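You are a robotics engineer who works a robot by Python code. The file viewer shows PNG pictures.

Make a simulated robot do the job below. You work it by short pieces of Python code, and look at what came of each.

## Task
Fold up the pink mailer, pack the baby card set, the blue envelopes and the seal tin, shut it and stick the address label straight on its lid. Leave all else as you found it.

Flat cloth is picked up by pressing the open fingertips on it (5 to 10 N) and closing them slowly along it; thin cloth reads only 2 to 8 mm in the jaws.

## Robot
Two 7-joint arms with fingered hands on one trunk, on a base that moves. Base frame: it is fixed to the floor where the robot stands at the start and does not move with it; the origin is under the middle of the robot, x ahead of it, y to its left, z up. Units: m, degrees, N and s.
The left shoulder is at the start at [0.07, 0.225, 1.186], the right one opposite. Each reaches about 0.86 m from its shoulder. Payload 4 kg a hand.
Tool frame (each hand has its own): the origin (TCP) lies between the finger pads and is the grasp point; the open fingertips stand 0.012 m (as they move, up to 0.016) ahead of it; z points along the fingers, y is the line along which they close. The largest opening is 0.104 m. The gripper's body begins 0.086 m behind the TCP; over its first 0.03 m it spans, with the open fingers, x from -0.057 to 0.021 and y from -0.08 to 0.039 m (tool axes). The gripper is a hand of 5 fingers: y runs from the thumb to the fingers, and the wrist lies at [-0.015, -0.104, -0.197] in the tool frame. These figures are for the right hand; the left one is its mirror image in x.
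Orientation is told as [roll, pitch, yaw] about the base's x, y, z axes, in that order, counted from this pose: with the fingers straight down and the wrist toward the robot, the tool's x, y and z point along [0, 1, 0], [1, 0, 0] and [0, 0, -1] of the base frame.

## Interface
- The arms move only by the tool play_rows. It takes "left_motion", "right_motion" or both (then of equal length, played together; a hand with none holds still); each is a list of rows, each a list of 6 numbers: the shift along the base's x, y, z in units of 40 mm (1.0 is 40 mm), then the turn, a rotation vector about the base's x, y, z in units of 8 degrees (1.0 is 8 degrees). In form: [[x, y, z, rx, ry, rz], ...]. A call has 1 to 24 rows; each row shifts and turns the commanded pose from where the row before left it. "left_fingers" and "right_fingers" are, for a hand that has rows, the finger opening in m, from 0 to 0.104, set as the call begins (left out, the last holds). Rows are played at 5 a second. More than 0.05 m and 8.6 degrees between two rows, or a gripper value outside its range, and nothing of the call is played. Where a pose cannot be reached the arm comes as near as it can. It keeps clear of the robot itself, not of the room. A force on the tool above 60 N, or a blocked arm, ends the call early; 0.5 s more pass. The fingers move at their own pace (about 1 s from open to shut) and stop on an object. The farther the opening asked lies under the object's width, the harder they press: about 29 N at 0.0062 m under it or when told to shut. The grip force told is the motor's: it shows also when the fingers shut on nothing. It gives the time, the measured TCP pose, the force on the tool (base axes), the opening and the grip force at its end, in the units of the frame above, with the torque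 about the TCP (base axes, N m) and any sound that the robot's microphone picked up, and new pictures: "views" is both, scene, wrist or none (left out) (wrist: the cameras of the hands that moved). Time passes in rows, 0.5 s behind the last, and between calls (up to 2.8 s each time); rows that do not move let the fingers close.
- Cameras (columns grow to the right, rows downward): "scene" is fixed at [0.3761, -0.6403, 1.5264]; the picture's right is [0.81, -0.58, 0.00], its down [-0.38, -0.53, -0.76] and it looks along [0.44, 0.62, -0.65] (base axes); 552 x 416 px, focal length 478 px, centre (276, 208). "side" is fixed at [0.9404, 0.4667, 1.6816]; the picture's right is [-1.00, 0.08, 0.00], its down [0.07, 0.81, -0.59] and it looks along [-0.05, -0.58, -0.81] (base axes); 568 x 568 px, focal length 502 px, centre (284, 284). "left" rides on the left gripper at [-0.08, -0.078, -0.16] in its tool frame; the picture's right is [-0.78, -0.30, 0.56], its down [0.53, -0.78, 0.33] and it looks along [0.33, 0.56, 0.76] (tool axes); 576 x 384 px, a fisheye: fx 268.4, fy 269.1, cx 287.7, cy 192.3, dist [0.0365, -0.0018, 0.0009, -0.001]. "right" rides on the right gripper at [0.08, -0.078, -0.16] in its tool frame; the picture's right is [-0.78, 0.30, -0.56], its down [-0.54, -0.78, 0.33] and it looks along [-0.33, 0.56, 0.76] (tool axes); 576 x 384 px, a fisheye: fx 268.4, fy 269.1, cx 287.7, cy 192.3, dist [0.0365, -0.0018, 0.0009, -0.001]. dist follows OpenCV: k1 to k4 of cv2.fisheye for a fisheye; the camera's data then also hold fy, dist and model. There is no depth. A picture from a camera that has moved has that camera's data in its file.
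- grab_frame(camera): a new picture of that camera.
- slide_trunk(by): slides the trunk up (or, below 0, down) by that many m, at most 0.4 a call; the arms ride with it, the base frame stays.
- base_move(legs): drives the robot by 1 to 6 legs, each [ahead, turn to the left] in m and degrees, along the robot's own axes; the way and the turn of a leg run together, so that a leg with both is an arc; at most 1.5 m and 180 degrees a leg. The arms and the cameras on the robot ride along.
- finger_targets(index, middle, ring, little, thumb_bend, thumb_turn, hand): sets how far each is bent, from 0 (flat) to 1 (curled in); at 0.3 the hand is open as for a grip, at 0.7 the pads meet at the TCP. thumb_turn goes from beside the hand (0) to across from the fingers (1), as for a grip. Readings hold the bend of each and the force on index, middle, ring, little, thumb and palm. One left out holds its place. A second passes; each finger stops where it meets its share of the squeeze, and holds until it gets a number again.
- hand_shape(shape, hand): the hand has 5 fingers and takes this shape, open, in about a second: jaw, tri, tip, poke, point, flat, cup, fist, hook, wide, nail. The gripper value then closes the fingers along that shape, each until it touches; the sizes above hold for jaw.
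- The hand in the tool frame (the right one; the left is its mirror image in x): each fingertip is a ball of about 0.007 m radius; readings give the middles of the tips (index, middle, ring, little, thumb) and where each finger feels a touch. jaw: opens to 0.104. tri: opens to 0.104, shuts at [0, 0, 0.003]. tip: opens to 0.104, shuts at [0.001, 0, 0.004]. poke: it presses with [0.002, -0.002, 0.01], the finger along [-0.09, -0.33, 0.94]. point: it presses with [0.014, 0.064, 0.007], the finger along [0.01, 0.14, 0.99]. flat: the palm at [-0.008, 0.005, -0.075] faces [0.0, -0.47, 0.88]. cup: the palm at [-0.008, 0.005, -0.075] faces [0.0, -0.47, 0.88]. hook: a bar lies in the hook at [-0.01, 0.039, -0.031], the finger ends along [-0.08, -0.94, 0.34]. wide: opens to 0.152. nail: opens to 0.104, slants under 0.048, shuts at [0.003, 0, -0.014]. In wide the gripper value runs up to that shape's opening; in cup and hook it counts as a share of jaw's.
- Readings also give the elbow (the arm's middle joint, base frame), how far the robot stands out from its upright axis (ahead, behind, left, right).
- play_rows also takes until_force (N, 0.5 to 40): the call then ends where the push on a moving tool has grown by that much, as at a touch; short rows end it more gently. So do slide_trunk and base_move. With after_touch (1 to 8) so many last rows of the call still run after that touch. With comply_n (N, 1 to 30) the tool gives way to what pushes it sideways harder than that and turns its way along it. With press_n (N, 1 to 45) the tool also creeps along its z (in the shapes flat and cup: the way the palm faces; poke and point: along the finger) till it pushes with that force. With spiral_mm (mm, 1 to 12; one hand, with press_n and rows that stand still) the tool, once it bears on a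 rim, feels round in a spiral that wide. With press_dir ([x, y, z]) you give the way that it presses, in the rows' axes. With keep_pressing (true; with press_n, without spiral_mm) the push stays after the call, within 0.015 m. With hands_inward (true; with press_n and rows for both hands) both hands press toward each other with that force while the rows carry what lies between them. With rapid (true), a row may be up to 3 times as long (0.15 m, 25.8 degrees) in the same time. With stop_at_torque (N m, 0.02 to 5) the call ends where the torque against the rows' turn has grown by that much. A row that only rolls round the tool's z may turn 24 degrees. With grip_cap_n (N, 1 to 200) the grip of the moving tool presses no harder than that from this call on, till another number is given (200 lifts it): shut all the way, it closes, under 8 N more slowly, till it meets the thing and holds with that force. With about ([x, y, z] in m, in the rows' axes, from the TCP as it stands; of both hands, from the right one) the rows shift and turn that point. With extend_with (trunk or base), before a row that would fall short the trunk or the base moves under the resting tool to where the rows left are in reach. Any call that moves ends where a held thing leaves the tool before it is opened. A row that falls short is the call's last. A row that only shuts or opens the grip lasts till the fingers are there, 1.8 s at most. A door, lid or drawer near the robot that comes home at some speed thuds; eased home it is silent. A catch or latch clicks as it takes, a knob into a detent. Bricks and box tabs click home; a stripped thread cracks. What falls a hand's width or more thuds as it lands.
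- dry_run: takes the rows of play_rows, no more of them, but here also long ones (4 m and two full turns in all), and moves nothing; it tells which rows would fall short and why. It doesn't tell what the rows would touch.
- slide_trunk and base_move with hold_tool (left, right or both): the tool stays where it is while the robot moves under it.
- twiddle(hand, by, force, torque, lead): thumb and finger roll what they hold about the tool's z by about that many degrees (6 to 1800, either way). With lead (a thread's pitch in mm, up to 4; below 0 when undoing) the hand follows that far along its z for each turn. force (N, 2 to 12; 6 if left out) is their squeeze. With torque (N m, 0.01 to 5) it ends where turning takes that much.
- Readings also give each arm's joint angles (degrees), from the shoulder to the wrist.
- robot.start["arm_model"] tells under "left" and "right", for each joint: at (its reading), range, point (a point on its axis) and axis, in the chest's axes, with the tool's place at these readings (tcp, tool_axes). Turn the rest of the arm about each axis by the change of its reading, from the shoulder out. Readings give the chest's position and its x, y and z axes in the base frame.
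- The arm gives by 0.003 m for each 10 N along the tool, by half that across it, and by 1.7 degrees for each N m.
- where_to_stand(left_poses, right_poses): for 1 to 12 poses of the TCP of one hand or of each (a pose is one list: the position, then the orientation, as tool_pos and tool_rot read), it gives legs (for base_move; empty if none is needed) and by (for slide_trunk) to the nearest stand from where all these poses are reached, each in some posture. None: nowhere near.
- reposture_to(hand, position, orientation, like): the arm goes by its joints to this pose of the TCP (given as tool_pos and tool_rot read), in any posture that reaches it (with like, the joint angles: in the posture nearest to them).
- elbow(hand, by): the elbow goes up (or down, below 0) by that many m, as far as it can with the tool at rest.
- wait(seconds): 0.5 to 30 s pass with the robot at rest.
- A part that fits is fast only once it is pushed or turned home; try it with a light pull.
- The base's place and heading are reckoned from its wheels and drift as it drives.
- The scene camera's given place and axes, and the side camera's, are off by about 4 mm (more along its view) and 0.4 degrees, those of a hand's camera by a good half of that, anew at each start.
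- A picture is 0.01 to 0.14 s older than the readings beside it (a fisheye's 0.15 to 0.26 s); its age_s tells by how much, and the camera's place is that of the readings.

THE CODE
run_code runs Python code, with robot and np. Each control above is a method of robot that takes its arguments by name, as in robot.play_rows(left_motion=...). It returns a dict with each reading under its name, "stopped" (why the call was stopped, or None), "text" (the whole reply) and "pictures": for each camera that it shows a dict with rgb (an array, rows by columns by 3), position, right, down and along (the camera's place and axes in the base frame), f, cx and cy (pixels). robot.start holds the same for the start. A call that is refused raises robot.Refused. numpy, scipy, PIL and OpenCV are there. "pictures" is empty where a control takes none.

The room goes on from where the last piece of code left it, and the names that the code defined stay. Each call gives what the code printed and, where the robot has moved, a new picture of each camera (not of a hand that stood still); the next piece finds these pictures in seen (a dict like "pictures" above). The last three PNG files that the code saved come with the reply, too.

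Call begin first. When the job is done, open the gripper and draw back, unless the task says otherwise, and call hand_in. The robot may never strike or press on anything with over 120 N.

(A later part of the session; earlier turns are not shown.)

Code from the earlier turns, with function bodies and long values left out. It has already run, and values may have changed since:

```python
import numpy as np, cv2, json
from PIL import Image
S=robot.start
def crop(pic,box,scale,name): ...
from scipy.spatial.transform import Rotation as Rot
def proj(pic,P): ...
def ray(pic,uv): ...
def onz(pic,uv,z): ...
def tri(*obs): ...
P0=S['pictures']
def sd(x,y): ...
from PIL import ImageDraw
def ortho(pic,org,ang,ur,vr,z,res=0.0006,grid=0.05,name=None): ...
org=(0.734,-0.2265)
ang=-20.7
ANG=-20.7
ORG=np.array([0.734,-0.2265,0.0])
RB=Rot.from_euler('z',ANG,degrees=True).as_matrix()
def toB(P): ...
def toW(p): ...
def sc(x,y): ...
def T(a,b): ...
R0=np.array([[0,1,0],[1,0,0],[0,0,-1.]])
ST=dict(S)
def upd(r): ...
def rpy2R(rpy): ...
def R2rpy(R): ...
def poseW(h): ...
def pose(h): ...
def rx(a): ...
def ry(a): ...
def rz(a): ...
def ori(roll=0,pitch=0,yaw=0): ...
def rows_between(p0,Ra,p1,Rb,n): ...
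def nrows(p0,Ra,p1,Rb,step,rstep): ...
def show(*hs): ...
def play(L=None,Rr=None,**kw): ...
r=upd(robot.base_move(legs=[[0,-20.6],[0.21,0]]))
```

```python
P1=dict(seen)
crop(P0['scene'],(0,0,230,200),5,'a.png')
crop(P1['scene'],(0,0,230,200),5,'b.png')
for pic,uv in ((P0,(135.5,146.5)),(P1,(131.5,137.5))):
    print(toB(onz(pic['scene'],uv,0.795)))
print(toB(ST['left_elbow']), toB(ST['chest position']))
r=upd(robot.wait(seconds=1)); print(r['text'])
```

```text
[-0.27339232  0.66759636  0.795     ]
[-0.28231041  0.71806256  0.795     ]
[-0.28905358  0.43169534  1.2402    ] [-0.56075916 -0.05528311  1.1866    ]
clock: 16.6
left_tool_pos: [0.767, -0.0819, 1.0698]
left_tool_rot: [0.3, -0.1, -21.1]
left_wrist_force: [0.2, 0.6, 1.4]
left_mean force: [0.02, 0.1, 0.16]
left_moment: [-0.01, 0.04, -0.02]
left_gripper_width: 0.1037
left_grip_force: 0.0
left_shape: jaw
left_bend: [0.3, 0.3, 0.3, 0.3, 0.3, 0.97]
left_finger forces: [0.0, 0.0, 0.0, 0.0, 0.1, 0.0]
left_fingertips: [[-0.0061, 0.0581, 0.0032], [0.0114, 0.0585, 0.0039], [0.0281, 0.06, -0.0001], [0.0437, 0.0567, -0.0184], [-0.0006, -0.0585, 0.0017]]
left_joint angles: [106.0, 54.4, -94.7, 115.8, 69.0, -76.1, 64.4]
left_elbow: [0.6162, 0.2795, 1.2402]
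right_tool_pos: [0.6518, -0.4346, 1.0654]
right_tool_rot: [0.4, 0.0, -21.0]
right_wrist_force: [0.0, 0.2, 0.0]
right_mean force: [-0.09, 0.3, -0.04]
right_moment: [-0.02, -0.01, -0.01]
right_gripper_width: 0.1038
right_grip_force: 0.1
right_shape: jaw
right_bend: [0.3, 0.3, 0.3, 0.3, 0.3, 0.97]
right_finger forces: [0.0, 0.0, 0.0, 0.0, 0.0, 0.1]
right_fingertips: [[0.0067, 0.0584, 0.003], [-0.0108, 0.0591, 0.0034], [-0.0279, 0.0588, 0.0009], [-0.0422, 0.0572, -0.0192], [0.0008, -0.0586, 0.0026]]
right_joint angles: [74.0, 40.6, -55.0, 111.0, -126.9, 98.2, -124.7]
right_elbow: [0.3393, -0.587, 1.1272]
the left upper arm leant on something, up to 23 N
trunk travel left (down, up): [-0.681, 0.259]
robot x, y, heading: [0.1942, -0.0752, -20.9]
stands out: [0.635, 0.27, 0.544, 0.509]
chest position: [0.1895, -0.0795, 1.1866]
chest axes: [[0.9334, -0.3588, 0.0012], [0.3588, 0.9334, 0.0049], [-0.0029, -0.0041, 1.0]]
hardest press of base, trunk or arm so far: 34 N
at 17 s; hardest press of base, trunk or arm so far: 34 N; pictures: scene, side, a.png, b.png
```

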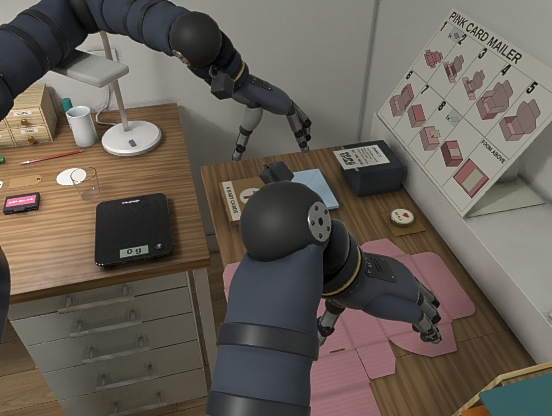

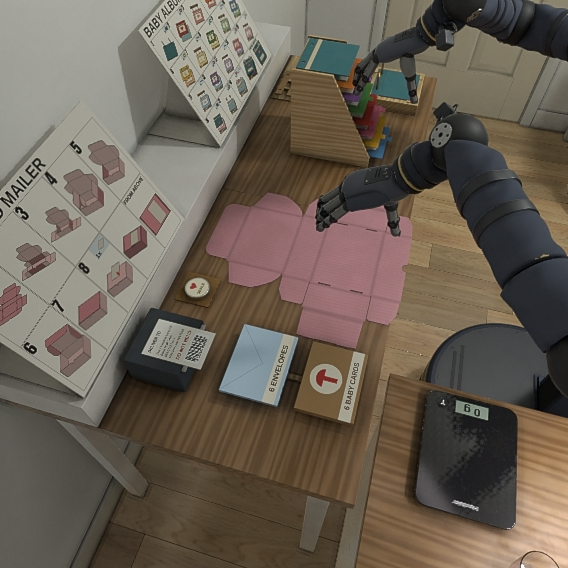

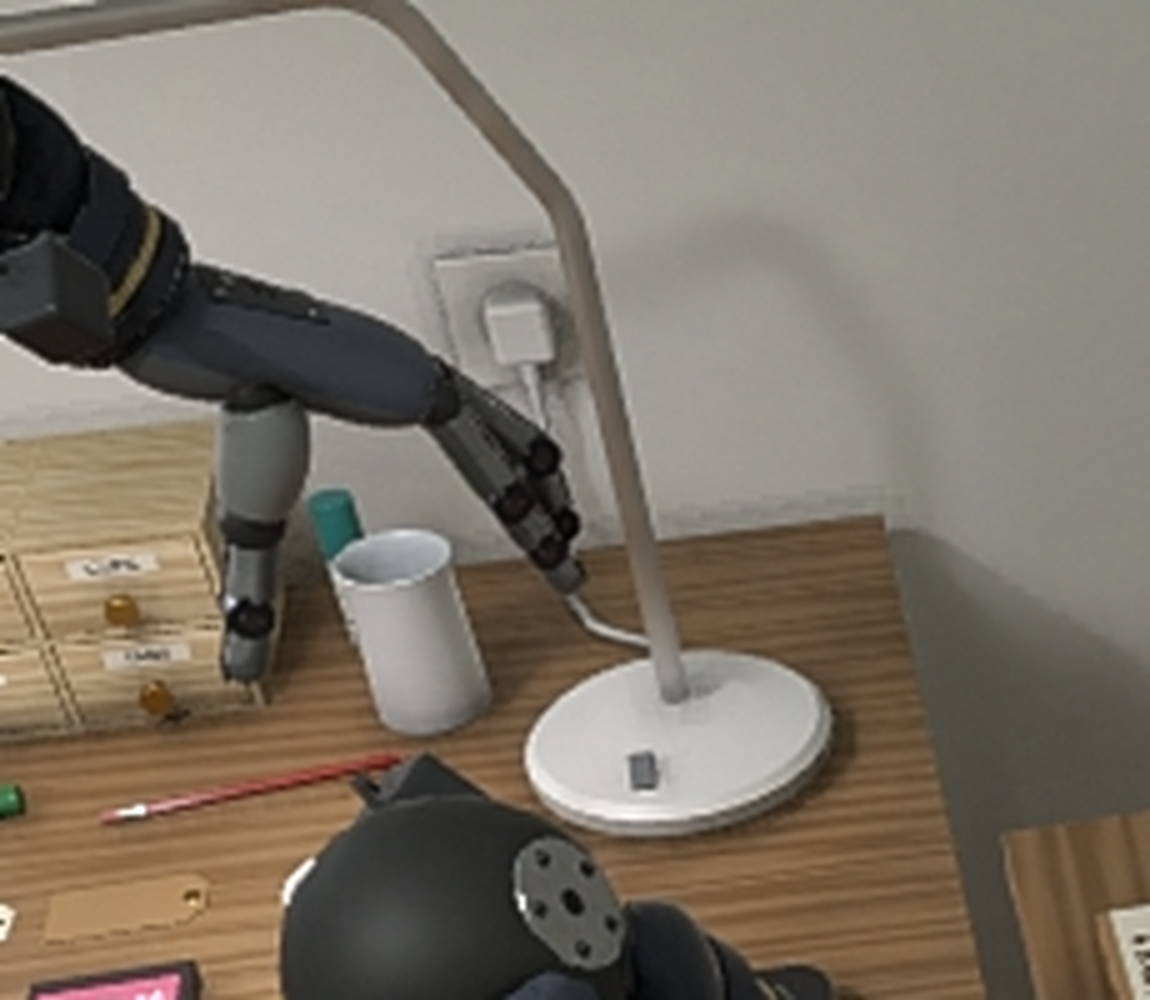

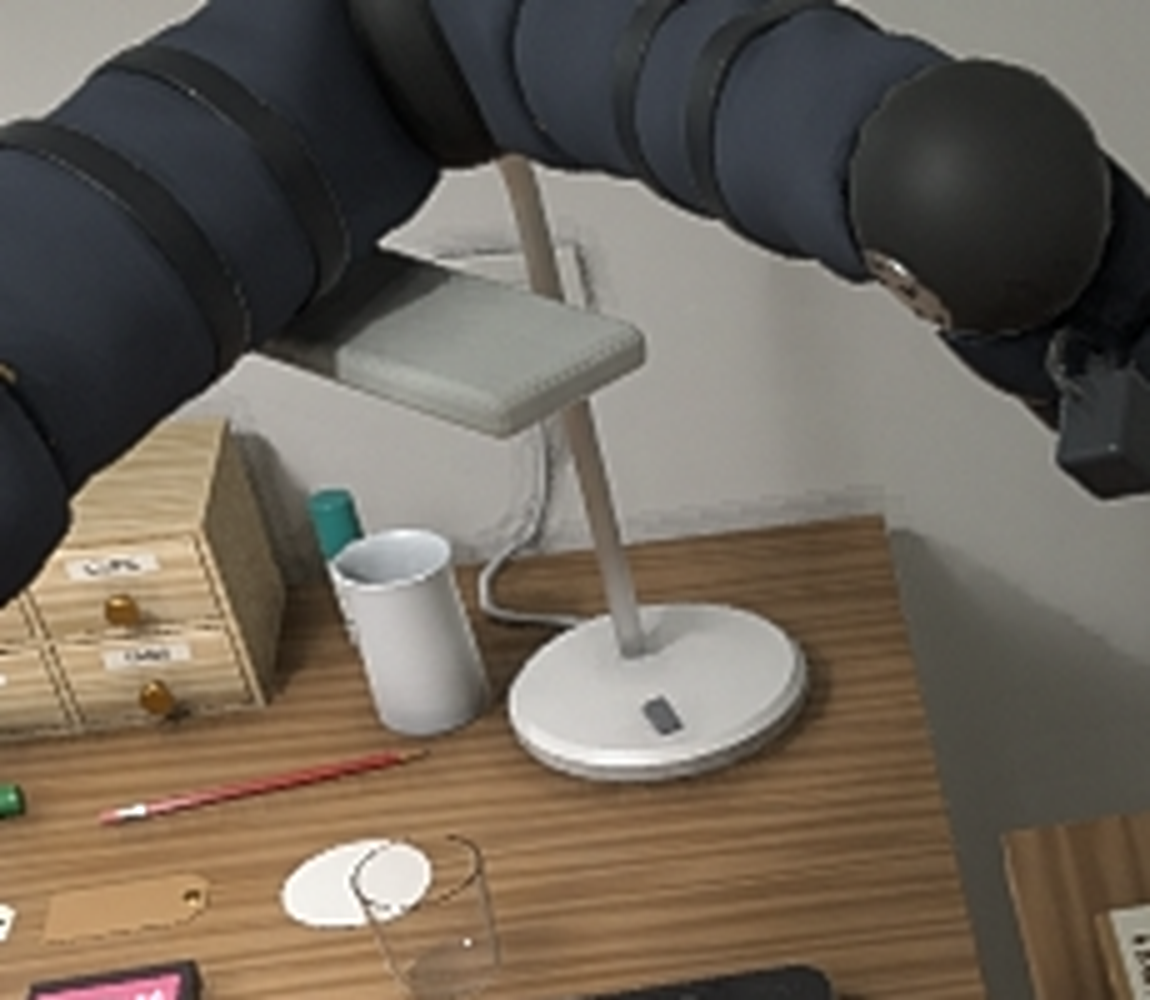

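```python
def closest_on_vertical(pic,uv,pB):
    best=None
    for z in np.arange(0.7,1.5,0.002):
        q=toB(onz(pic,uv,z)); d=np.hypot(*(q[:2]-pB[:2]))
        if best is None or d<best[0]: best=(d,q)
    return best
pole0=toB(onz(P0['scene'],(676/5,698/5),0.80)); pole1=toB(onz(P1['scene'],(632/5,655/5),0.80))
print(pole0,pole1)
print(closest_on_vertical(P0['scene'],(565/5,205/5),pole0), closest_on_vertical(P1['scene'],(515/5,165/5),pole1))
sw0=toB(onz(P0['scene'],(643/5,770/5),0.80)); sw1=toB(onz(P1['scene'],(662/5,716/5),0.80))
for a,b in((pole0,sw0),(pole1,sw1)):
    d=b-a; print(b,np.degrees(np.arctan2(d[1],d[0])),np.linalg.norm(d))
for z in np.arange(1.05,1.25,0.025):
    print(round(z,3),'headend now',np.round(toB(onz(P1['scene'],(570/5,372/5),z))[:2],3),'top bend0',np.round(toB(onz(P0['scene'],(370/5,5/5),z))[:2],3),'neck0',np.round(toB(onz(P0['scene'],(0,38/5),z))[:2],3))
crop(P0['left'],(0,100,400,384),3,'a.png')
crop(P0['side'],(450,450,568,568),5,'b.png')
```

```text
[-0.27205819  0.6956879   0.8       ] [-0.29451657  0.74919167  0.8       ]
(np.float64(0.001506053711238346), array([-0.27238122,  0.6971589 ,  1.08      ])) (np.float64(0.002882132407582412), array([-0.29515697,  0.74638158,  1.084     ]))
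[-0.29239812  0.62687481  0.8       ] -106.4667484039474 0.07175621726081066
[-0.28038876  0.6787762   0.8       ] -78.65509309551629 0.07181875147349182
1.05 headend now [-0.278  0.573] top bend0 [-0.392  1.144] neck0 [-0.604  1.137]
1.075 headend now [-0.273  0.516] top bend0 [-0.381  1.057] neck0 [-0.582  1.051]
1.1 headend now [-0.268  0.459] top bend0 [-0.37  0.97] neck0 [-0.56   0.964]
1.125 headend now [-0.264  0.402] top bend0 [-0.36   0.883] neck0 [-0.538  0.877]
1.15 headend now [-0.259  0.345] top bend0 [-0.349  0.796] neck0 [-0.517  0.791]
1.175 headend now [-0.254  0.288] top bend0 [-0.338  0.709] neck0 [-0.495  0.704]
1.2 headend now [-0.25   0.231] top bend0 [-0.328  0.622] neck0 [-0.473  0.618]
1.225 headend now [-0.245  0.174] top bend0 [-0.317  0.535] neck0 [-0.451  0.531]
at 17 s; hardest press of base, trunk or arm so far: 34 N; pictures: a.png, b.png
```

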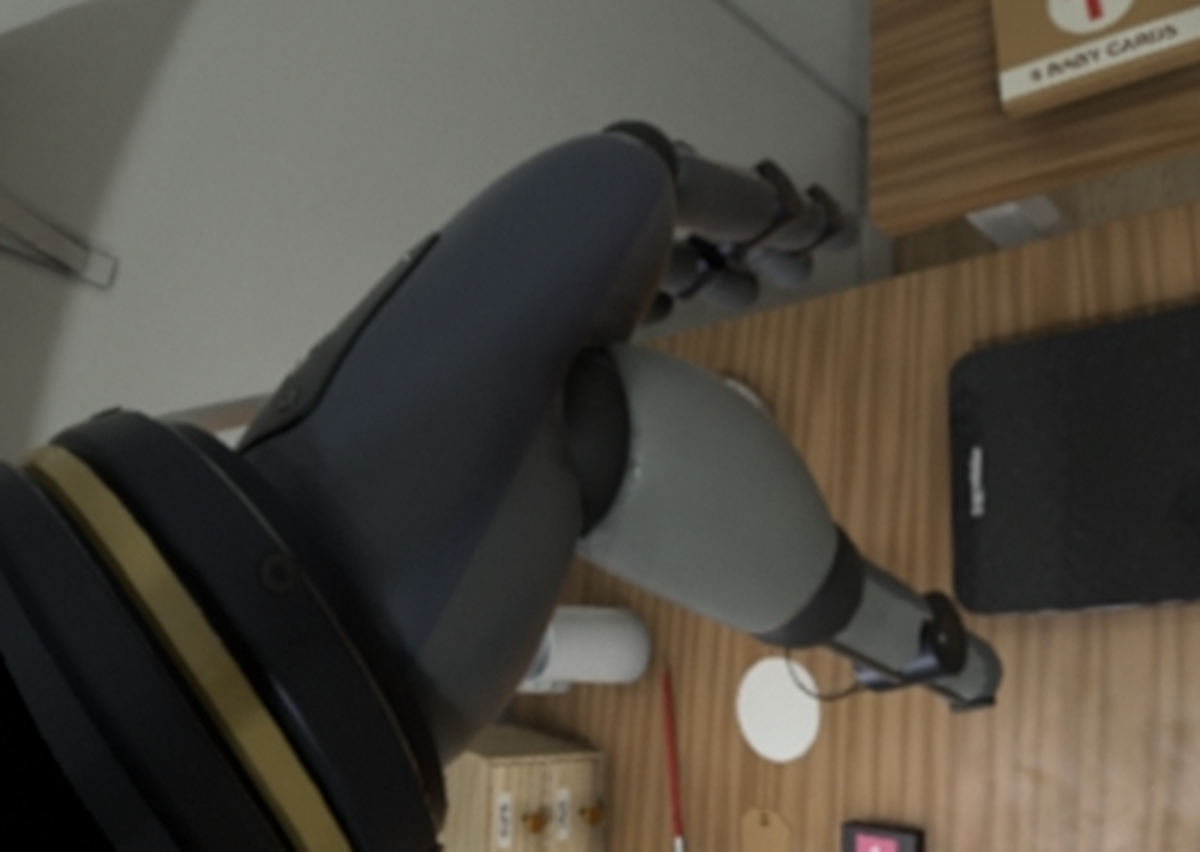

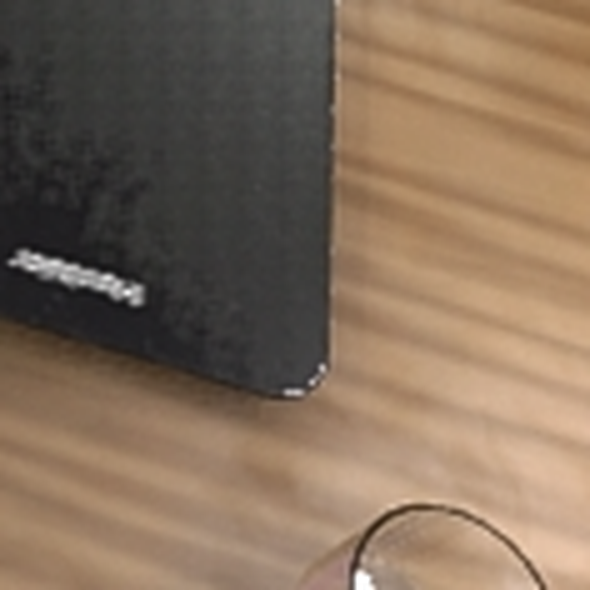

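```python
def lines(r,*keys):
    for l in r['text'].split('\n'):
        if any(k in l for k in keys): print('  |',l)
ims=[]
for i in range(2):
    r=upd(robot.slide_trunk(by=0.012)); lines(r,'leant','chest','hardest','sound','stopp')
    r=upd(robot.wait(seconds=0.5)); lines(r,'leant','sound')
    g=robot.grab_frame(camera='scene'); ims.append(g['pictures']['scene']['rgb'][0:200,0:230])
Image.fromarray(cv2.resize(np.hstack(ims),None,fx=3,fy=3,interpolation=cv2.INTER_CUBIC)).save('a.png')
```

```text
| the left upper arm leant on something, up to 23 N
  | chest position: [0.1928, -0.0758, 1.198]
  | chest axes: [[0.9335, -0.3585, -0.0001], [0.3585, 0.9335, 0.0004], [-0.0001, -0.0004, 1.0]]
  | hardest press of base, trunk or arm so far: 34 N
  | chest position: [0.1935, -0.074, 1.2074]
  | chest axes: [[0.9334, -0.3588, -0.0005], [0.3588, 0.9334, -0.0001], [0.0005, -0.0001, 1.0]]
  | hardest press of base, trunk or arm so far: 34 N
at 19 s; hardest press of base, trunk or arm so far: 34 N; pictures: scene, right, left, side, a.png
```

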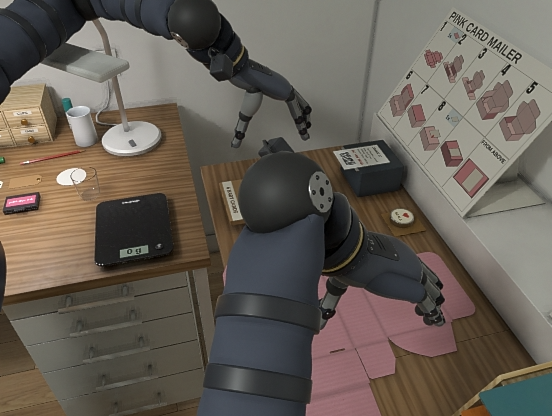

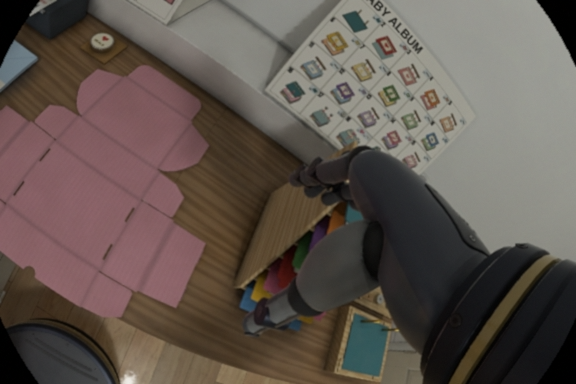

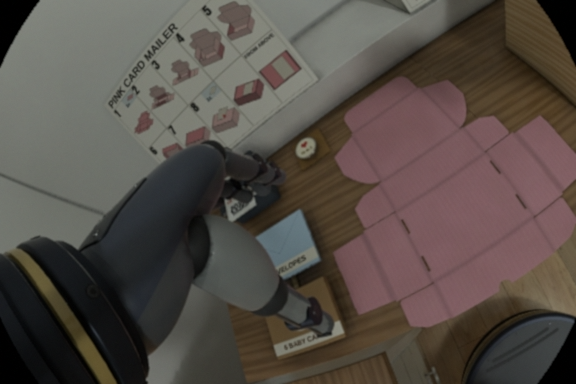

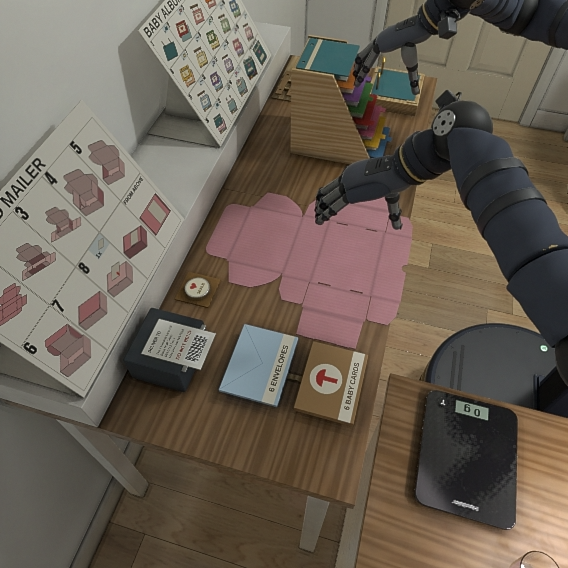

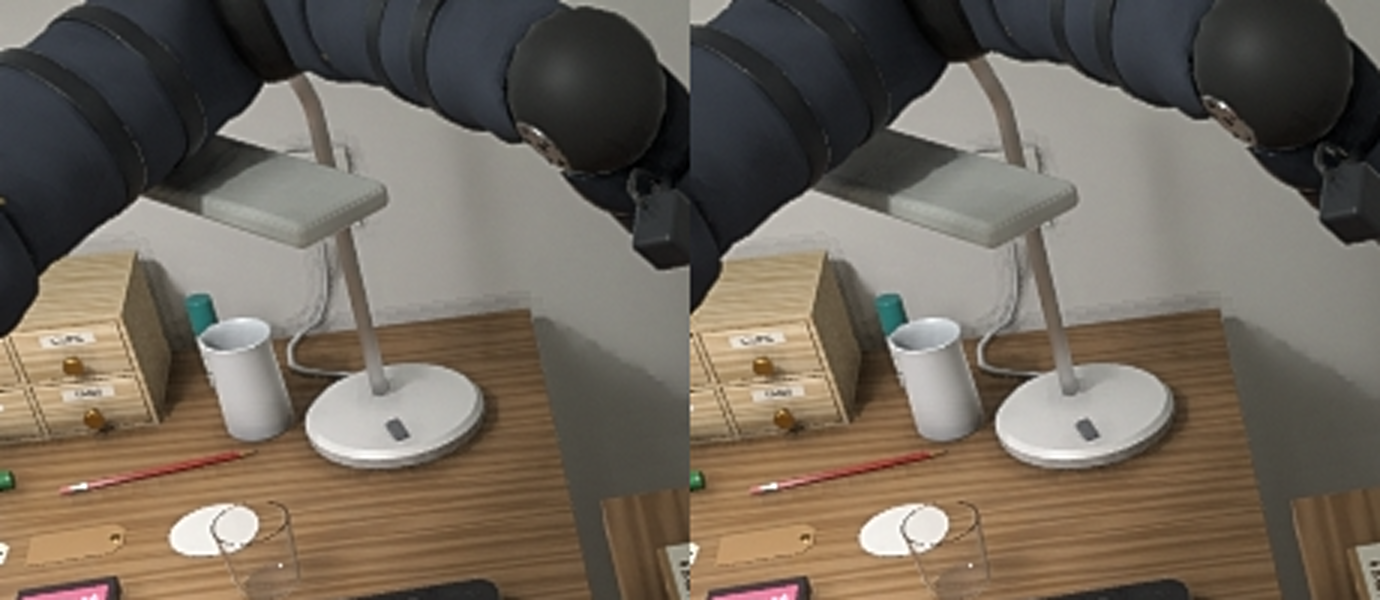

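```python
r=upd(robot.slide_trunk(by=0.17)); lines(r,'leant','chest','hardest','sound','stopp','trunk')
g=robot.grab_frame(camera='scene'); P2=g['pictures']
crop(P2['scene'],(0,0,230,200),5,'a.png')
show()
```

```text
| trunk travel left (down, up): [-0.875, 0.065]
  | chest position: [0.1924, -0.0746, 1.3801]
  | chest axes: [[0.9334, -0.3588, -0.0005], [0.3588, 0.9334, -0.0001], [0.0005, -0.0001, 1.0]]
  | hardest press of base, trunk or arm so far: 34 N
left p [-0.0163  0.1521  1.2608] rpy [ 0.   0.1 -0.3] F [-0.2  0.3  0.1] w 0.1037 ff [0.0, 0.1, 0.0, 0.0, 0.1, 0.0] q [106  54 -94 116  69 -76  64]
right p [ 8.0000e-04 -2.1960e-01  1.2602e+00] rpy [ 0.   0.1 -0.3] F [0.4 0.4 0. ] w 0.1038 ff [0.0, 0.1, 0.0, 0.0, 0.0, 0.0] q [  74   40  -55  111 -127   98 -125]
at 22 s; hardest press of base, trunk or arm so far: 34 N; pictures: scene, right, left, side, a.png
```

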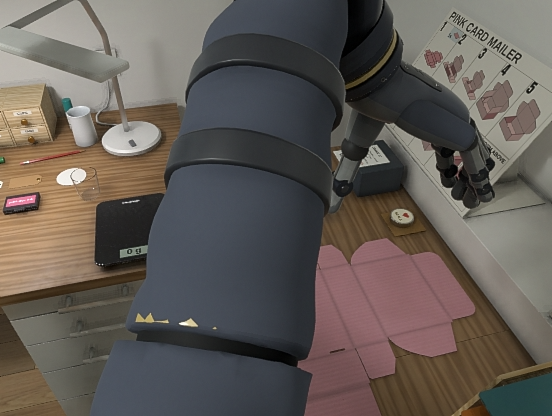

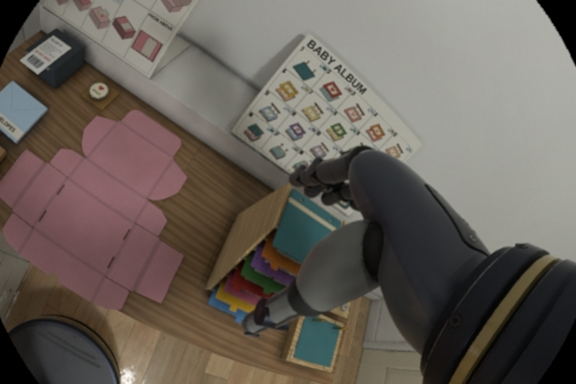

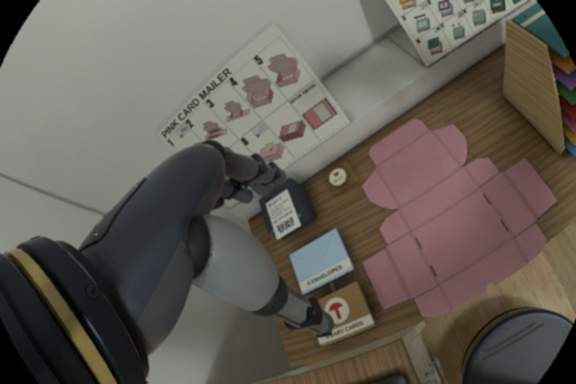

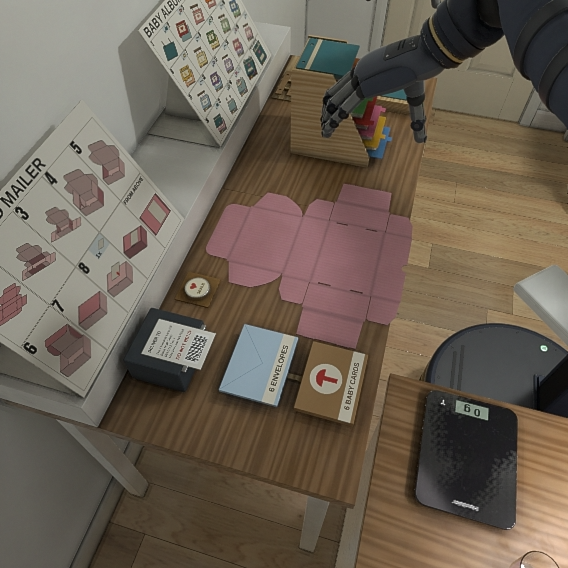

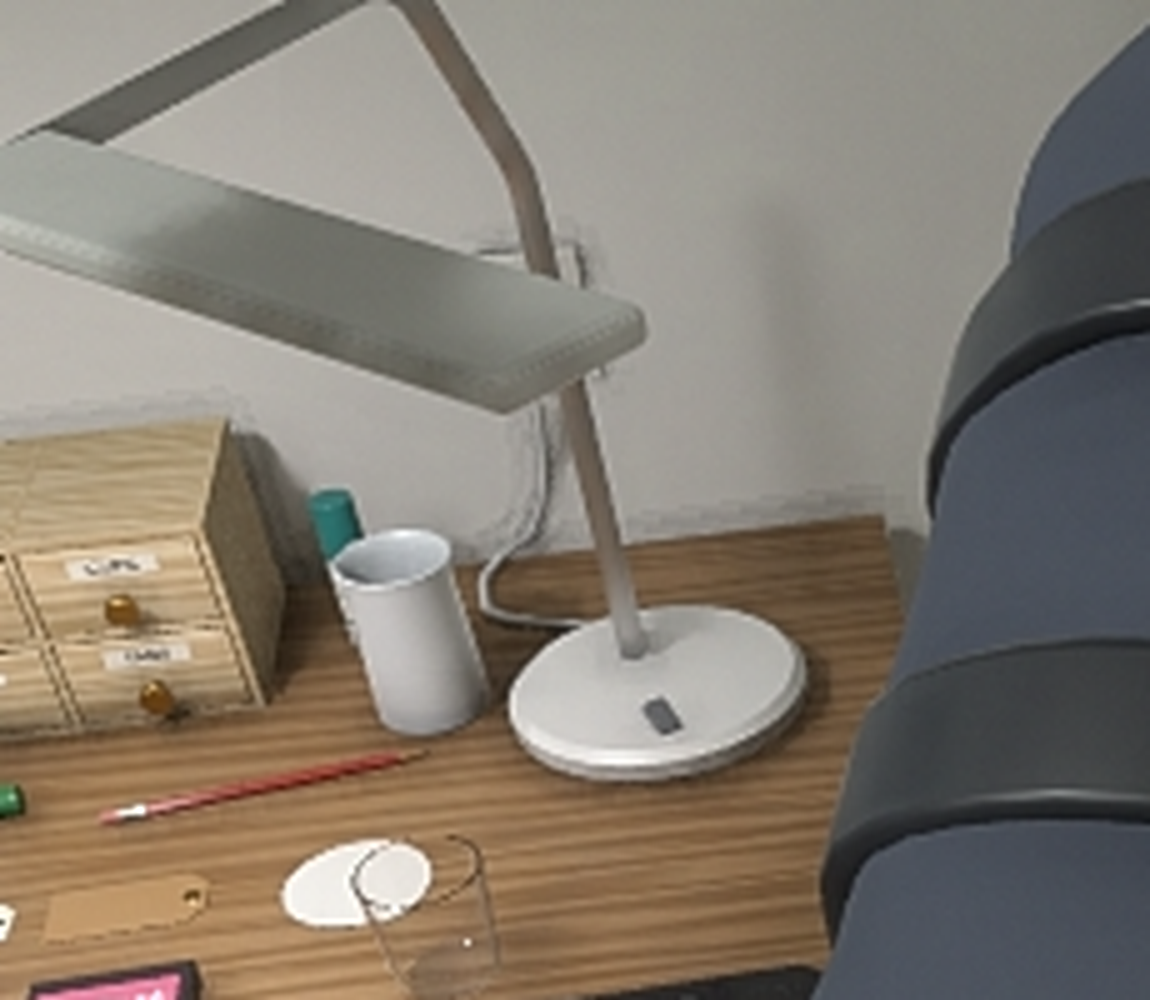

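```python
P2=dict(seen)
crop(P2['side'],(488,240,568,360),8,'a.png')
for a,b in [((503/5,392/5),(551,266)),((640/5,312/5),(516,283))]:
    P,e=tri((P2['scene'],a),(P2['side'],b)); print(toB(P),e)
AM=S['arm_model']
def fk(h,q,chest=None):
    m=AM[h]; Rm=np.eye(3); t=np.zeros(3); pts=[]; axs=[]
    for i in range(7):
        p=Rm@np.array(m['point'][i])+t; a=Rm@np.array(m['axis'][i]); a/=np.linalg.norm(a); pts.append(p); axs.append(a)
        Q=Rot.from_rotvec(a*np.radians(q[i]-m['at'][i])).as_matrix()
        Rm=Q@Rm; t=Q@(t-p)+p
    tcp=Rm@np.array(m['tcp'])+t; Rt=Rm@np.array(m['tool_axes']).T
    c=np.array(ST['chest position']) if chest is None else chest[0]; C=np.array(ST['chest axes']).T if chest is None else chest[1]
    f=lambda x: toB(C@x+c)
    return dict(pts=np.array([f(p) for p in pts]),axs=np.array([RB.T@C@a for a in axs]),p=f(tcp),R=RB.T@C@Rt)
for h in('left','right'):
    k=fk(h,ST[h+'_joint angles']); print(np.round(k['pts'],3),k['p'],pose(h)[0],R2rpy(k['R']))
    print('wrist in tool',k['R'].T@(k['pts'][5]-k['p']),k['R'].T@k['axs'][6])
```

```text
[-0.27152784  0.25670199  1.18369437] [array([1.5, 0.3]), array([2., 0.])]
[-0.22716437  0.29985712  1.18772177] [array([0.9, 0.1]), array([1.3, 0.1])]
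[[-0.49   0.105  1.38 ]
 [-0.489  0.175  1.38 ]
 [-0.433  0.255  1.396]
 [-0.287  0.431  1.436]
 [-0.223  0.353  1.446]
 [-0.123  0.168  1.459]
 [-0.09   0.168  1.415]] [-0.01877192  0.15227737  1.26195751] [-0.01633503  0.15214804  1.2608    ] [-0.01543156  0.03514468 -0.38998018]
wrist in tool [ 0.01500744 -0.10447548 -0.19731001] [-5.09735454e-05 -6.01788266e-01 -7.98640634e-01]
[[-0.491 -0.205  1.38 ]
 [-0.492 -0.275  1.38 ]
 [-0.42  -0.339  1.359]
 [-0.238 -0.478  1.319]
 [-0.183 -0.405  1.363]
 [-0.106 -0.234  1.459]
 [-0.073 -0.234  1.415]] [-0.00168436 -0.2194      1.26111929] [ 7.74129395e-04 -2.19603053e-01  1.26020000e+00] [-0.05821866  0.04925435 -0.19532132]
wrist in tool [-0.01499969 -0.10442723 -0.19729127] [-9.62984848e-06  6.01836410e-01  7.98604569e-01]
at 22 s; hardest press of base, trunk or arm so far: 34 N; pictures: a.png
```

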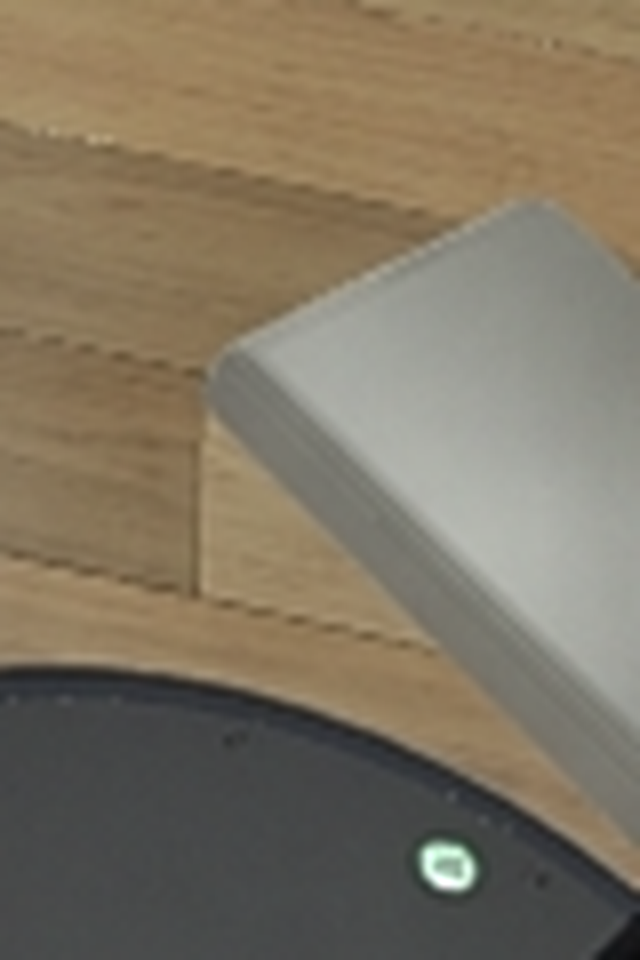

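```python
def ik(h,p,R,q0,it=60,chest=None):
    q=np.array(q0,float); rng=np.array(AM[h]['range'])
    for _ in range(it):
        k=fk(h,q,chest); e=np.r_[p-k['p'],0.2*Rot.from_matrix(R@k['R'].T).as_rotvec()]
        if np.linalg.norm(e)<2e-4: break
        J=np.vstack([np.cross(k['axs'],k['p']-k['pts']).T,0.2*k['axs'].T])
        dq=np.degrees(J.T@np.linalg.solve(J@J.T+1e-4*np.eye(6),e)); dq*=min(1,10/np.abs(dq).max())
        q=np.clip(q+dq,rng[:,0]+1,rng[:,1]-1)
    return q,np.linalg.norm(e),k
def interp(p0,Ra,p1,Rb,n):
    rv=Rot.from_matrix(Rb@Ra.T).as_rotvec()
    return [(p0+(np.asarray(p1)-p0)*i/n, Rot.from_rotvec(rv*i/n).as_matrix()@Ra) for i in range(1,n+1)]
def path(h,wps,step=0.03,rstep=7,start=None):
    p,R=pose(h) if start is None else start; out=[(p,R)]
    for p1,R1 in wps:
        p1=p if p1 is None else np.array(p1,float); R1=R if R1 is None else R1
        out+=interp(p,R,p1,R1,nrows(p,R,p1,R1,step,rstep)); p,R=p1,R1
    return out
def torows(ps): return [rows_between(*ps[i],*ps[i+1],1)[0] for i in range(len(ps)-1)]
def predict(h,ps,every=4,q=None):
    q=ST[h+'_joint angles'] if q is None else q
    for i,(p,R) in enumerate(ps):
        q,e,k=ik(h,p,R,q)
        if i%every==0 or i==len(ps)-1: print(i,np.round(p,3),'err %.4f'%e,np.round(q).astype(int),'elb',np.round(k['pts'][3],2),'wr',np.round(k['pts'][5],2))
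    return q
def dry(h,ps):
    rows=torows(ps)
    if len(rows)>24:
        idx=np.unique(np.round(np.linspace(0,len(ps)-1,25)).astype(int)); rows=torows([ps[i] for i in idx])
    r=robot.dry_run(**{h+'_motion':rows}); return r['text']
def run(h,ps,fingers=None,**kw):
    rows=torows(ps); r=None
    for i in range(0,len(rows),24):
        a={('L' if h=='left' else 'Rr'):rows[i:i+24]}
        if fingers is not None: a[h+'_fingers']=fingers
        r=play(**a,**kw); lines(r,'leant','short','sound','heard','click','thud')
        if r['stopped']: break
    return r
def go(h,*wps,step=0.03,rstep=7,**kw): return run(h,path(h,wps,step,rstep),**kw)
r=upd(robot.slide_trunk(by=0.055)); lines(r,'leant','chest','trunk')
ps=path('left',[([-0.15,0.35,1.34],ori(0,0,45)),([-0.32,0.52,1.34],ori(0,0,90))])
predict('left',ps); print(dry('left',ps))
```

```text
| trunk travel left (down, up): [-0.93, 0.01]
  | chest position: [0.1939, -0.0751, 1.4337]
  | chest axes: [[0.9334, -0.3588, -0.0006], [0.3588, 0.9334, 0.0], [0.0005, -0.0002, 1.0]]
  | hardest press of base, trunk or arm so far: 34 N
0 [-0.018  0.152  1.317] err 0.0000 [106  54 -95 116  69 -76  64] elb [-0.29  0.43  1.49] wr [-0.12  0.17  1.51]
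4 [-0.084  0.251  1.328] err 0.0000 [111  70 -95 128  69 -91  78] elb [-0.36  0.48  1.48] wr [-0.19  0.23  1.53]
8 [-0.15  0.35  1.34] err 0.0000 [ 116   85  -93  132   69 -104   85] elb [-0.44  0.5   1.45] wr [-0.23  0.29  1.54]
12 [-0.226  0.426  1.34 ] err 0.0042 [ 112   99  -85  135   67 -114   88] elb [-0.52  0.5   1.42] wr [-0.28  0.34  1.54]
16 [-0.301  0.501  1.34 ] err 0.0002 [  93  114  -69  133   66 -114   91] elb [-0.61  0.48  1.43] wr [-0.33  0.4   1.54]
17 [-0.32  0.52  1.34] err 0.0002 [  92  117  -69  131   66 -114   91] elb [-0.62  0.48  1.44] wr [-0.33  0.42  1.54]
every row is in reach
left fingertips at the last pose, as now bent (base frame): [[0.644, 0.424, 1.337], [0.629, 0.431, 1.336], [0.613, 0.438, 1.34], [0.598, 0.441, 1.359], [0.597, 0.317, 1.338]]
at 23 s; hardest press of base, trunk or arm so far: 34 N; pictures: scene, right, left, side
```

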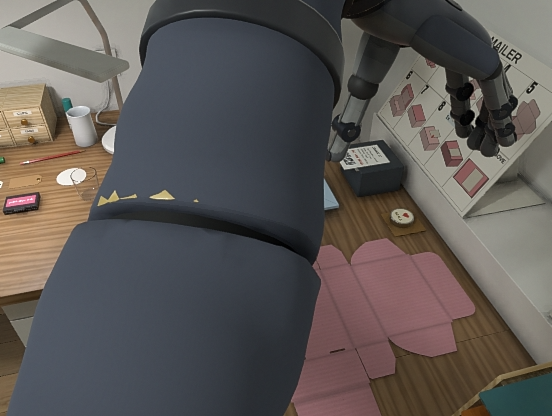

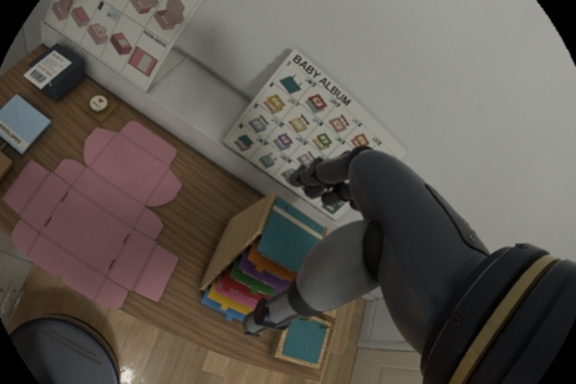

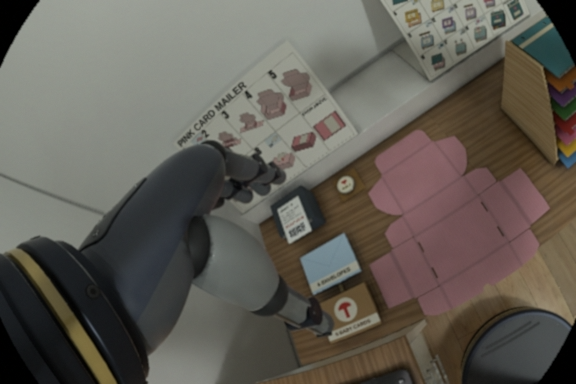

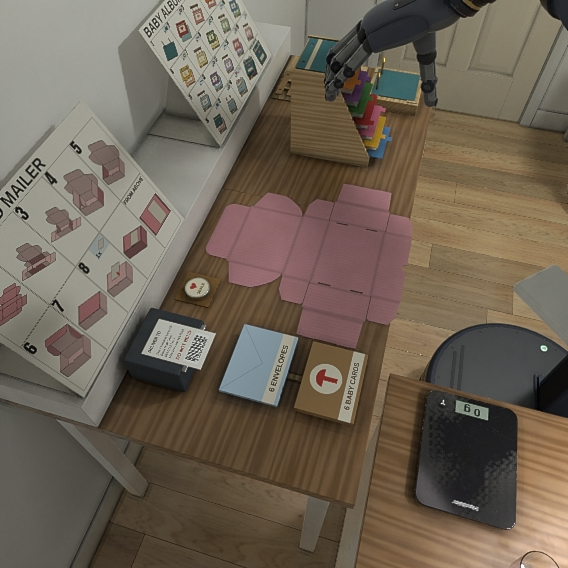

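```python
ps=path('left',[([-0.10,0.42,1.38],ori(0,-25,70)),([-0.18,0.48,1.40],ori(0,-25,120))])
predict('left',ps); print(dry('left',ps))
r=run('left',ps); show('left'); print(toB(ST['left_elbow']))
```

```text
0 [-0.018  0.152  1.317] err 0.0000 [106  54 -95 116  69 -76  64] elb [-0.29  0.43  1.49] wr [-0.12  0.17  1.51]
4 [-0.048  0.25   1.34 ] err 0.0000 [111  63 -97 125  59 -94  83] elb [-0.33  0.46  1.49] wr [-0.17  0.2   1.52]
8 [-0.078  0.347  1.363] err 0.0000 [ 114   70  -99  128   49 -110   94] elb [-0.36  0.48  1.48] wr [-0.18  0.23  1.52]
12 [-0.11   0.428  1.382] err 0.0002 [ 148   65 -141  123   55 -114  114] elb [-0.39  0.47  1.55] wr [-0.17  0.26  1.52]
16 [-0.15   0.457  1.392] err 0.0682 [ 153   57 -146  114   72 -114  130] elb [-0.38  0.44  1.6 ] wr [-0.14  0.26  1.56]
19 [-0.18  0.48  1.4 ] err 0.1261 [ 155   53 -146  106   84 -114  139] elb [-0.38  0.43  1.61] wr [-0.11  0.28  1.59]
left hand would fall short: row 14, 15, 16, 17, 18, 19 (row 14: joint 3, 6 at its end (1 is at the shoulder); short by 0.012 m and 6.0 degrees; another posture of the arm reaches the last pose; with extend_with the robot looks for a place from which the rows are in reach)
left fingertips at the last pose, as now bent (base frame): [[0.732, 0.341, 1.422], [0.715, 0.339, 1.422], [0.698, 0.336, 1.426], [0.685, 0.323, 1.442], [0.743, 0.235, 1.373]]
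  | left hand out of reach, approached as far as the arm can: row 14 (row 14: joint 3, 6 at its end (1 is at the shoulder); short by 0.012 m and 5.0 degrees)
left p [-0.1205  0.4377  1.3869] rpy [ -0.2 -24.9  83.4] F [-0.4  0.7  0.4] w 0.1036 ff [0.1, 0.0, 0.0, 0.1, 0.0, 0.0] q [ 151   61 -146  120   61 -115  120]
[-0.39089129  0.45959967  1.5738    ]
at 27 s; hardest press of base, trunk or arm so far: 34 N; pictures: scene, left, side
```

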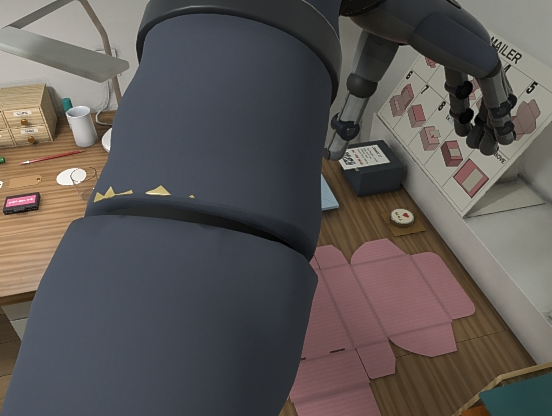

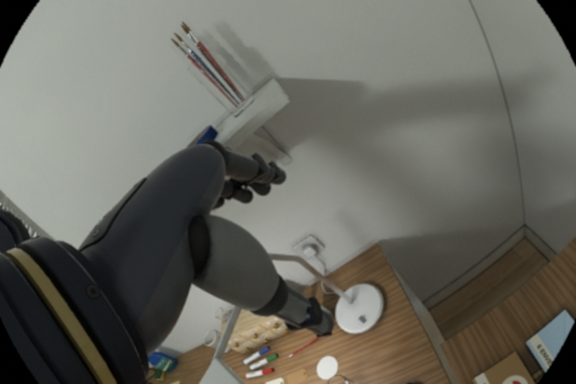

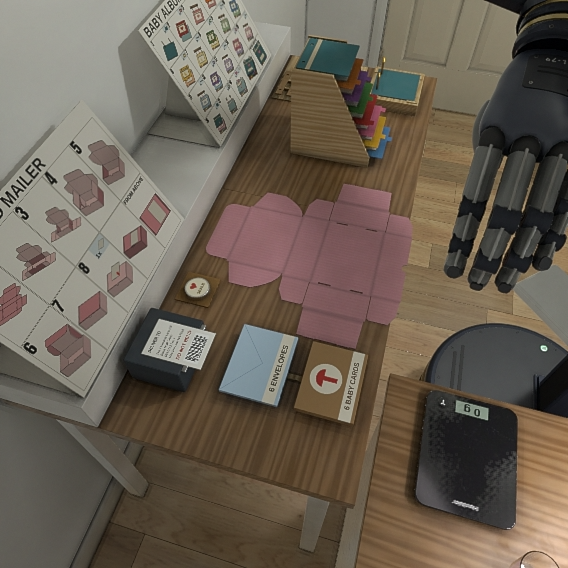

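```python
def ok(h,ps):
    t=dry(h,ps); 
    if not t.startswith('every row is in reach'): print('DRY:',t); return False
    return True
def go(h,*wps,step=0.03,rstep=7,check=True,**kw):
    ps=path(h,wps,step,rstep)
    if check and not ok(h,ps): raise RuntimeError('not reachable')
    return run(h,ps,**kw)
ps=path('left',[([-0.10,0.36,1.35],ori(0,-10,45)),([-0.32,0.38,1.30],ori(0,0,42))])
q=predict('left',ps); print(dry('left',ps))
C1=np.array([-0.282,0.718,0]); C0=np.array([-0.273,0.668,0]); G=np.array([-0.32,0.355,1.18])
w=[(G,ori(0,0,42))]+[(C1+(C0-C1)*min(1,t*1.5)+rz(-53*t)@(G-C1),ori(0,0,42-53*t)) for t in np.linspace(0.1,1,10)]
ps2=path('left',w,start=ps[-1]); predict('left',ps2,q=q,every=3)
```

```text
0 [-0.12   0.438  1.387] err 0.0082 [ 151   61 -146  120   61 -114  120] elb [-0.39  0.46  1.58] wr [-0.16  0.26  1.52]
4 [-0.107  0.386  1.362] err 0.0000 [ 155   69 -145  128   60 -100  103] elb [-0.42  0.48  1.54] wr [-0.2   0.26  1.53]
8 [-0.155  0.365  1.338] err 0.0000 [ 164   88 -145  138   60 -102   85] elb [-0.47  0.51  1.45] wr [-0.26  0.29  1.52]
12 [-0.265  0.375  1.312] err 0.0446 [ 145  115 -111  143   64 -114   67] elb [-0.55  0.48  1.33] wr [-0.34  0.35  1.51]
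14 [-0.32  0.38  1.3 ] err 0.0658 [ 138  128  -96  143   70 -114   57] elb [-0.61  0.45  1.29] wr [-0.39  0.39  1.5 ]
left hand would fall short: row 10, 11, 12, 13, 14 (row 10: joint 4 at its end (1 is at the shoulder); short by 0.011 m and 0.0 degrees; the last pose is in reach with the trunk moved by -0.15 m; with extend_with the robot looks for a place from which the rows are in reach)
left fingertips at the last pose, as now bent (base frame): [[0.624, 0.257, 1.296], [0.619, 0.273, 1.295], [0.614, 0.289, 1.299], [0.606, 0.302, 1.318], [0.513, 0.22, 1.297]]
0 [-0.32  0.38  1.3 ] err 0.0658 [ 138  128  -96  143   70 -114   57] elb [-0.61  0.45  1.29] wr [-0.39  0.39  1.5 ]
3 [-0.32   0.365  1.228] err 0.1148 [ 130  143 -113  143   49 -100   53] elb [-0.68  0.39  1.27] wr [-0.4  0.4  1.4]
6 [-0.336  0.354  1.18 ] err 0.1544 [ 102  146 -118  143   35  -74   61] elb [-0.74  0.38  1.37] wr [-0.44  0.39  1.34]
9 [-0.383  0.353  1.18 ] err 0.1562 [  54  146 -106  143   13  -34   88] elb [-0.7   0.38  1.59] wr [-0.49  0.41  1.36]
12 [-0.429  0.36   1.18 ] err 0.1076 [  29  146 -113  143  -54  -26  144] elb [-0.62  0.38  1.66] wr [-0.54  0.4   1.36]
15 [-0.497  0.385  1.18 ] err 0.0067 [  -3  136 -120  143  -98  -60  171] elb [-0.49  0.42  1.66] wr [-0.6   0.38  1.38]
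18 [-0.546  0.426  1.18 ] err 0.0030 [ -29  122 -114  128 -102  -85  171] elb [-0.42  0.46  1.58] wr [-0.65  0.44  1.38]
21 [-0.576  0.466  1.18 ] err 0.0027 [ -42  115 -110  115 -103  -96  171] elb [-0.41  0.48  1.53] wr [-0.68  0.5   1.38]
22 [-0.586  0.48   1.18 ] err 0.0028 [ -45  113 -108  111 -103  -99  171] elb [-0.41  0.49  1.52] wr [-0.69  0.51  1.38]
at 27 s; hardest press of base, trunk or arm so far: 34 N; pictures: scene, side
```

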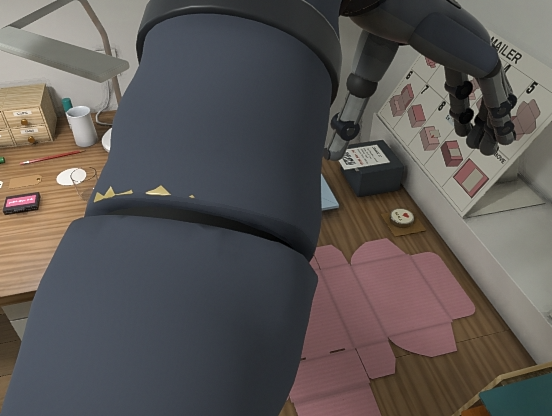

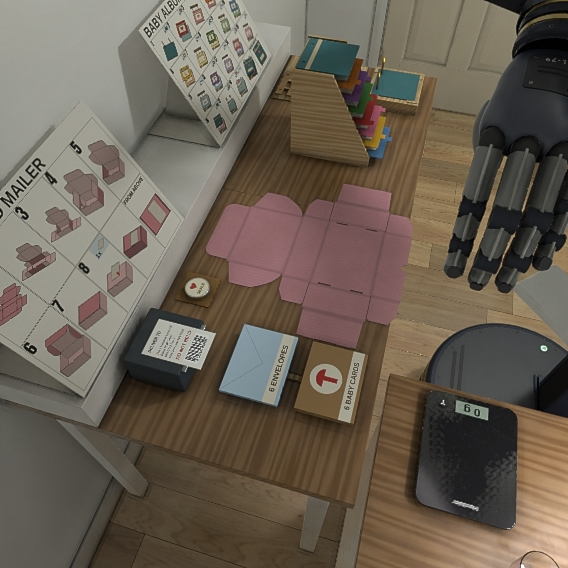

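```python
r=go('left',([-0.10,0.36,1.35],ori(0,-10,45)),([-0.06,0.15,1.34],ori(0,0,-10)))
ps=path('right',[([-0.03,-0.08,1.36],ori(0,-25,75))])
predict('right',ps)
if ok('right',ps): run('right',ps)
show()
g=robot.grab_frame(camera='right'); crop(g['pictures']['right'],(0,0,576,384),2.2,'a.png')
```

```text
0 [-1.000e-03 -2.200e-01  1.316e+00] err 0.0000 [  74   41  -55  111 -127   98 -125] elb [-0.24 -0.48  1.37] wr [-0.11 -0.23  1.51]
4 [-0.011 -0.174  1.331] err 0.0000 [  70   43  -50  114 -119   81 -143] elb [-0.25 -0.49  1.36] wr [-0.12 -0.25  1.51]
8 [-0.02  -0.127  1.345] err 0.0000 [  66   42  -47  111 -104   67 -169] elb [-0.25 -0.49  1.35] wr [-0.1  -0.26  1.5 ]
12 [-0.03 -0.08  1.36] err 0.1038 [  62   31  -37  101  -89   70 -171] elb [-0.23 -0.43  1.31] wr [-0.06 -0.25  1.5 ]
DRY: right hand would fall short: row 9, 10, 11, 12 (row 9: joint 7 at its end (1 is at the shoulder); short by 0.003 m and 2.0 degrees; another posture of the arm reaches the last pose; with extend_with the robot looks for a place from which the rows are in reach)
right fingertips at the last pose, as now bent (base frame): [[0.704, -0.243, 1.381], [0.719, -0.252, 1.381], [0.732, -0.264, 1.384], [0.738, -0.28, 1.401], [0.647, -0.333, 1.333]]
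left p [-0.0621  0.1478  1.3399] rpy [  0.5  -0.3 -10. ] F [-0.3 -0.2  0.1] w 0.1036 ff [0.0, 0.0, 0.0, 0.0, 0.1, 0.1] q [ 130   57 -117  123   80  -64   59]
right p [-1.2000e-03 -2.2040e-01  1.3164e+00] rpy [ 0.   0.  -0.3] F [0.3 0.  0.6] w 0.1038 ff [0.1, 0.0, 0.0, 0.0, 0.1, 0.0] q [  74   40  -55  111 -127   98 -125]
at 30 s; hardest press of base, trunk or arm so far: 34 N; pictures: scene, left, side, a.png
```

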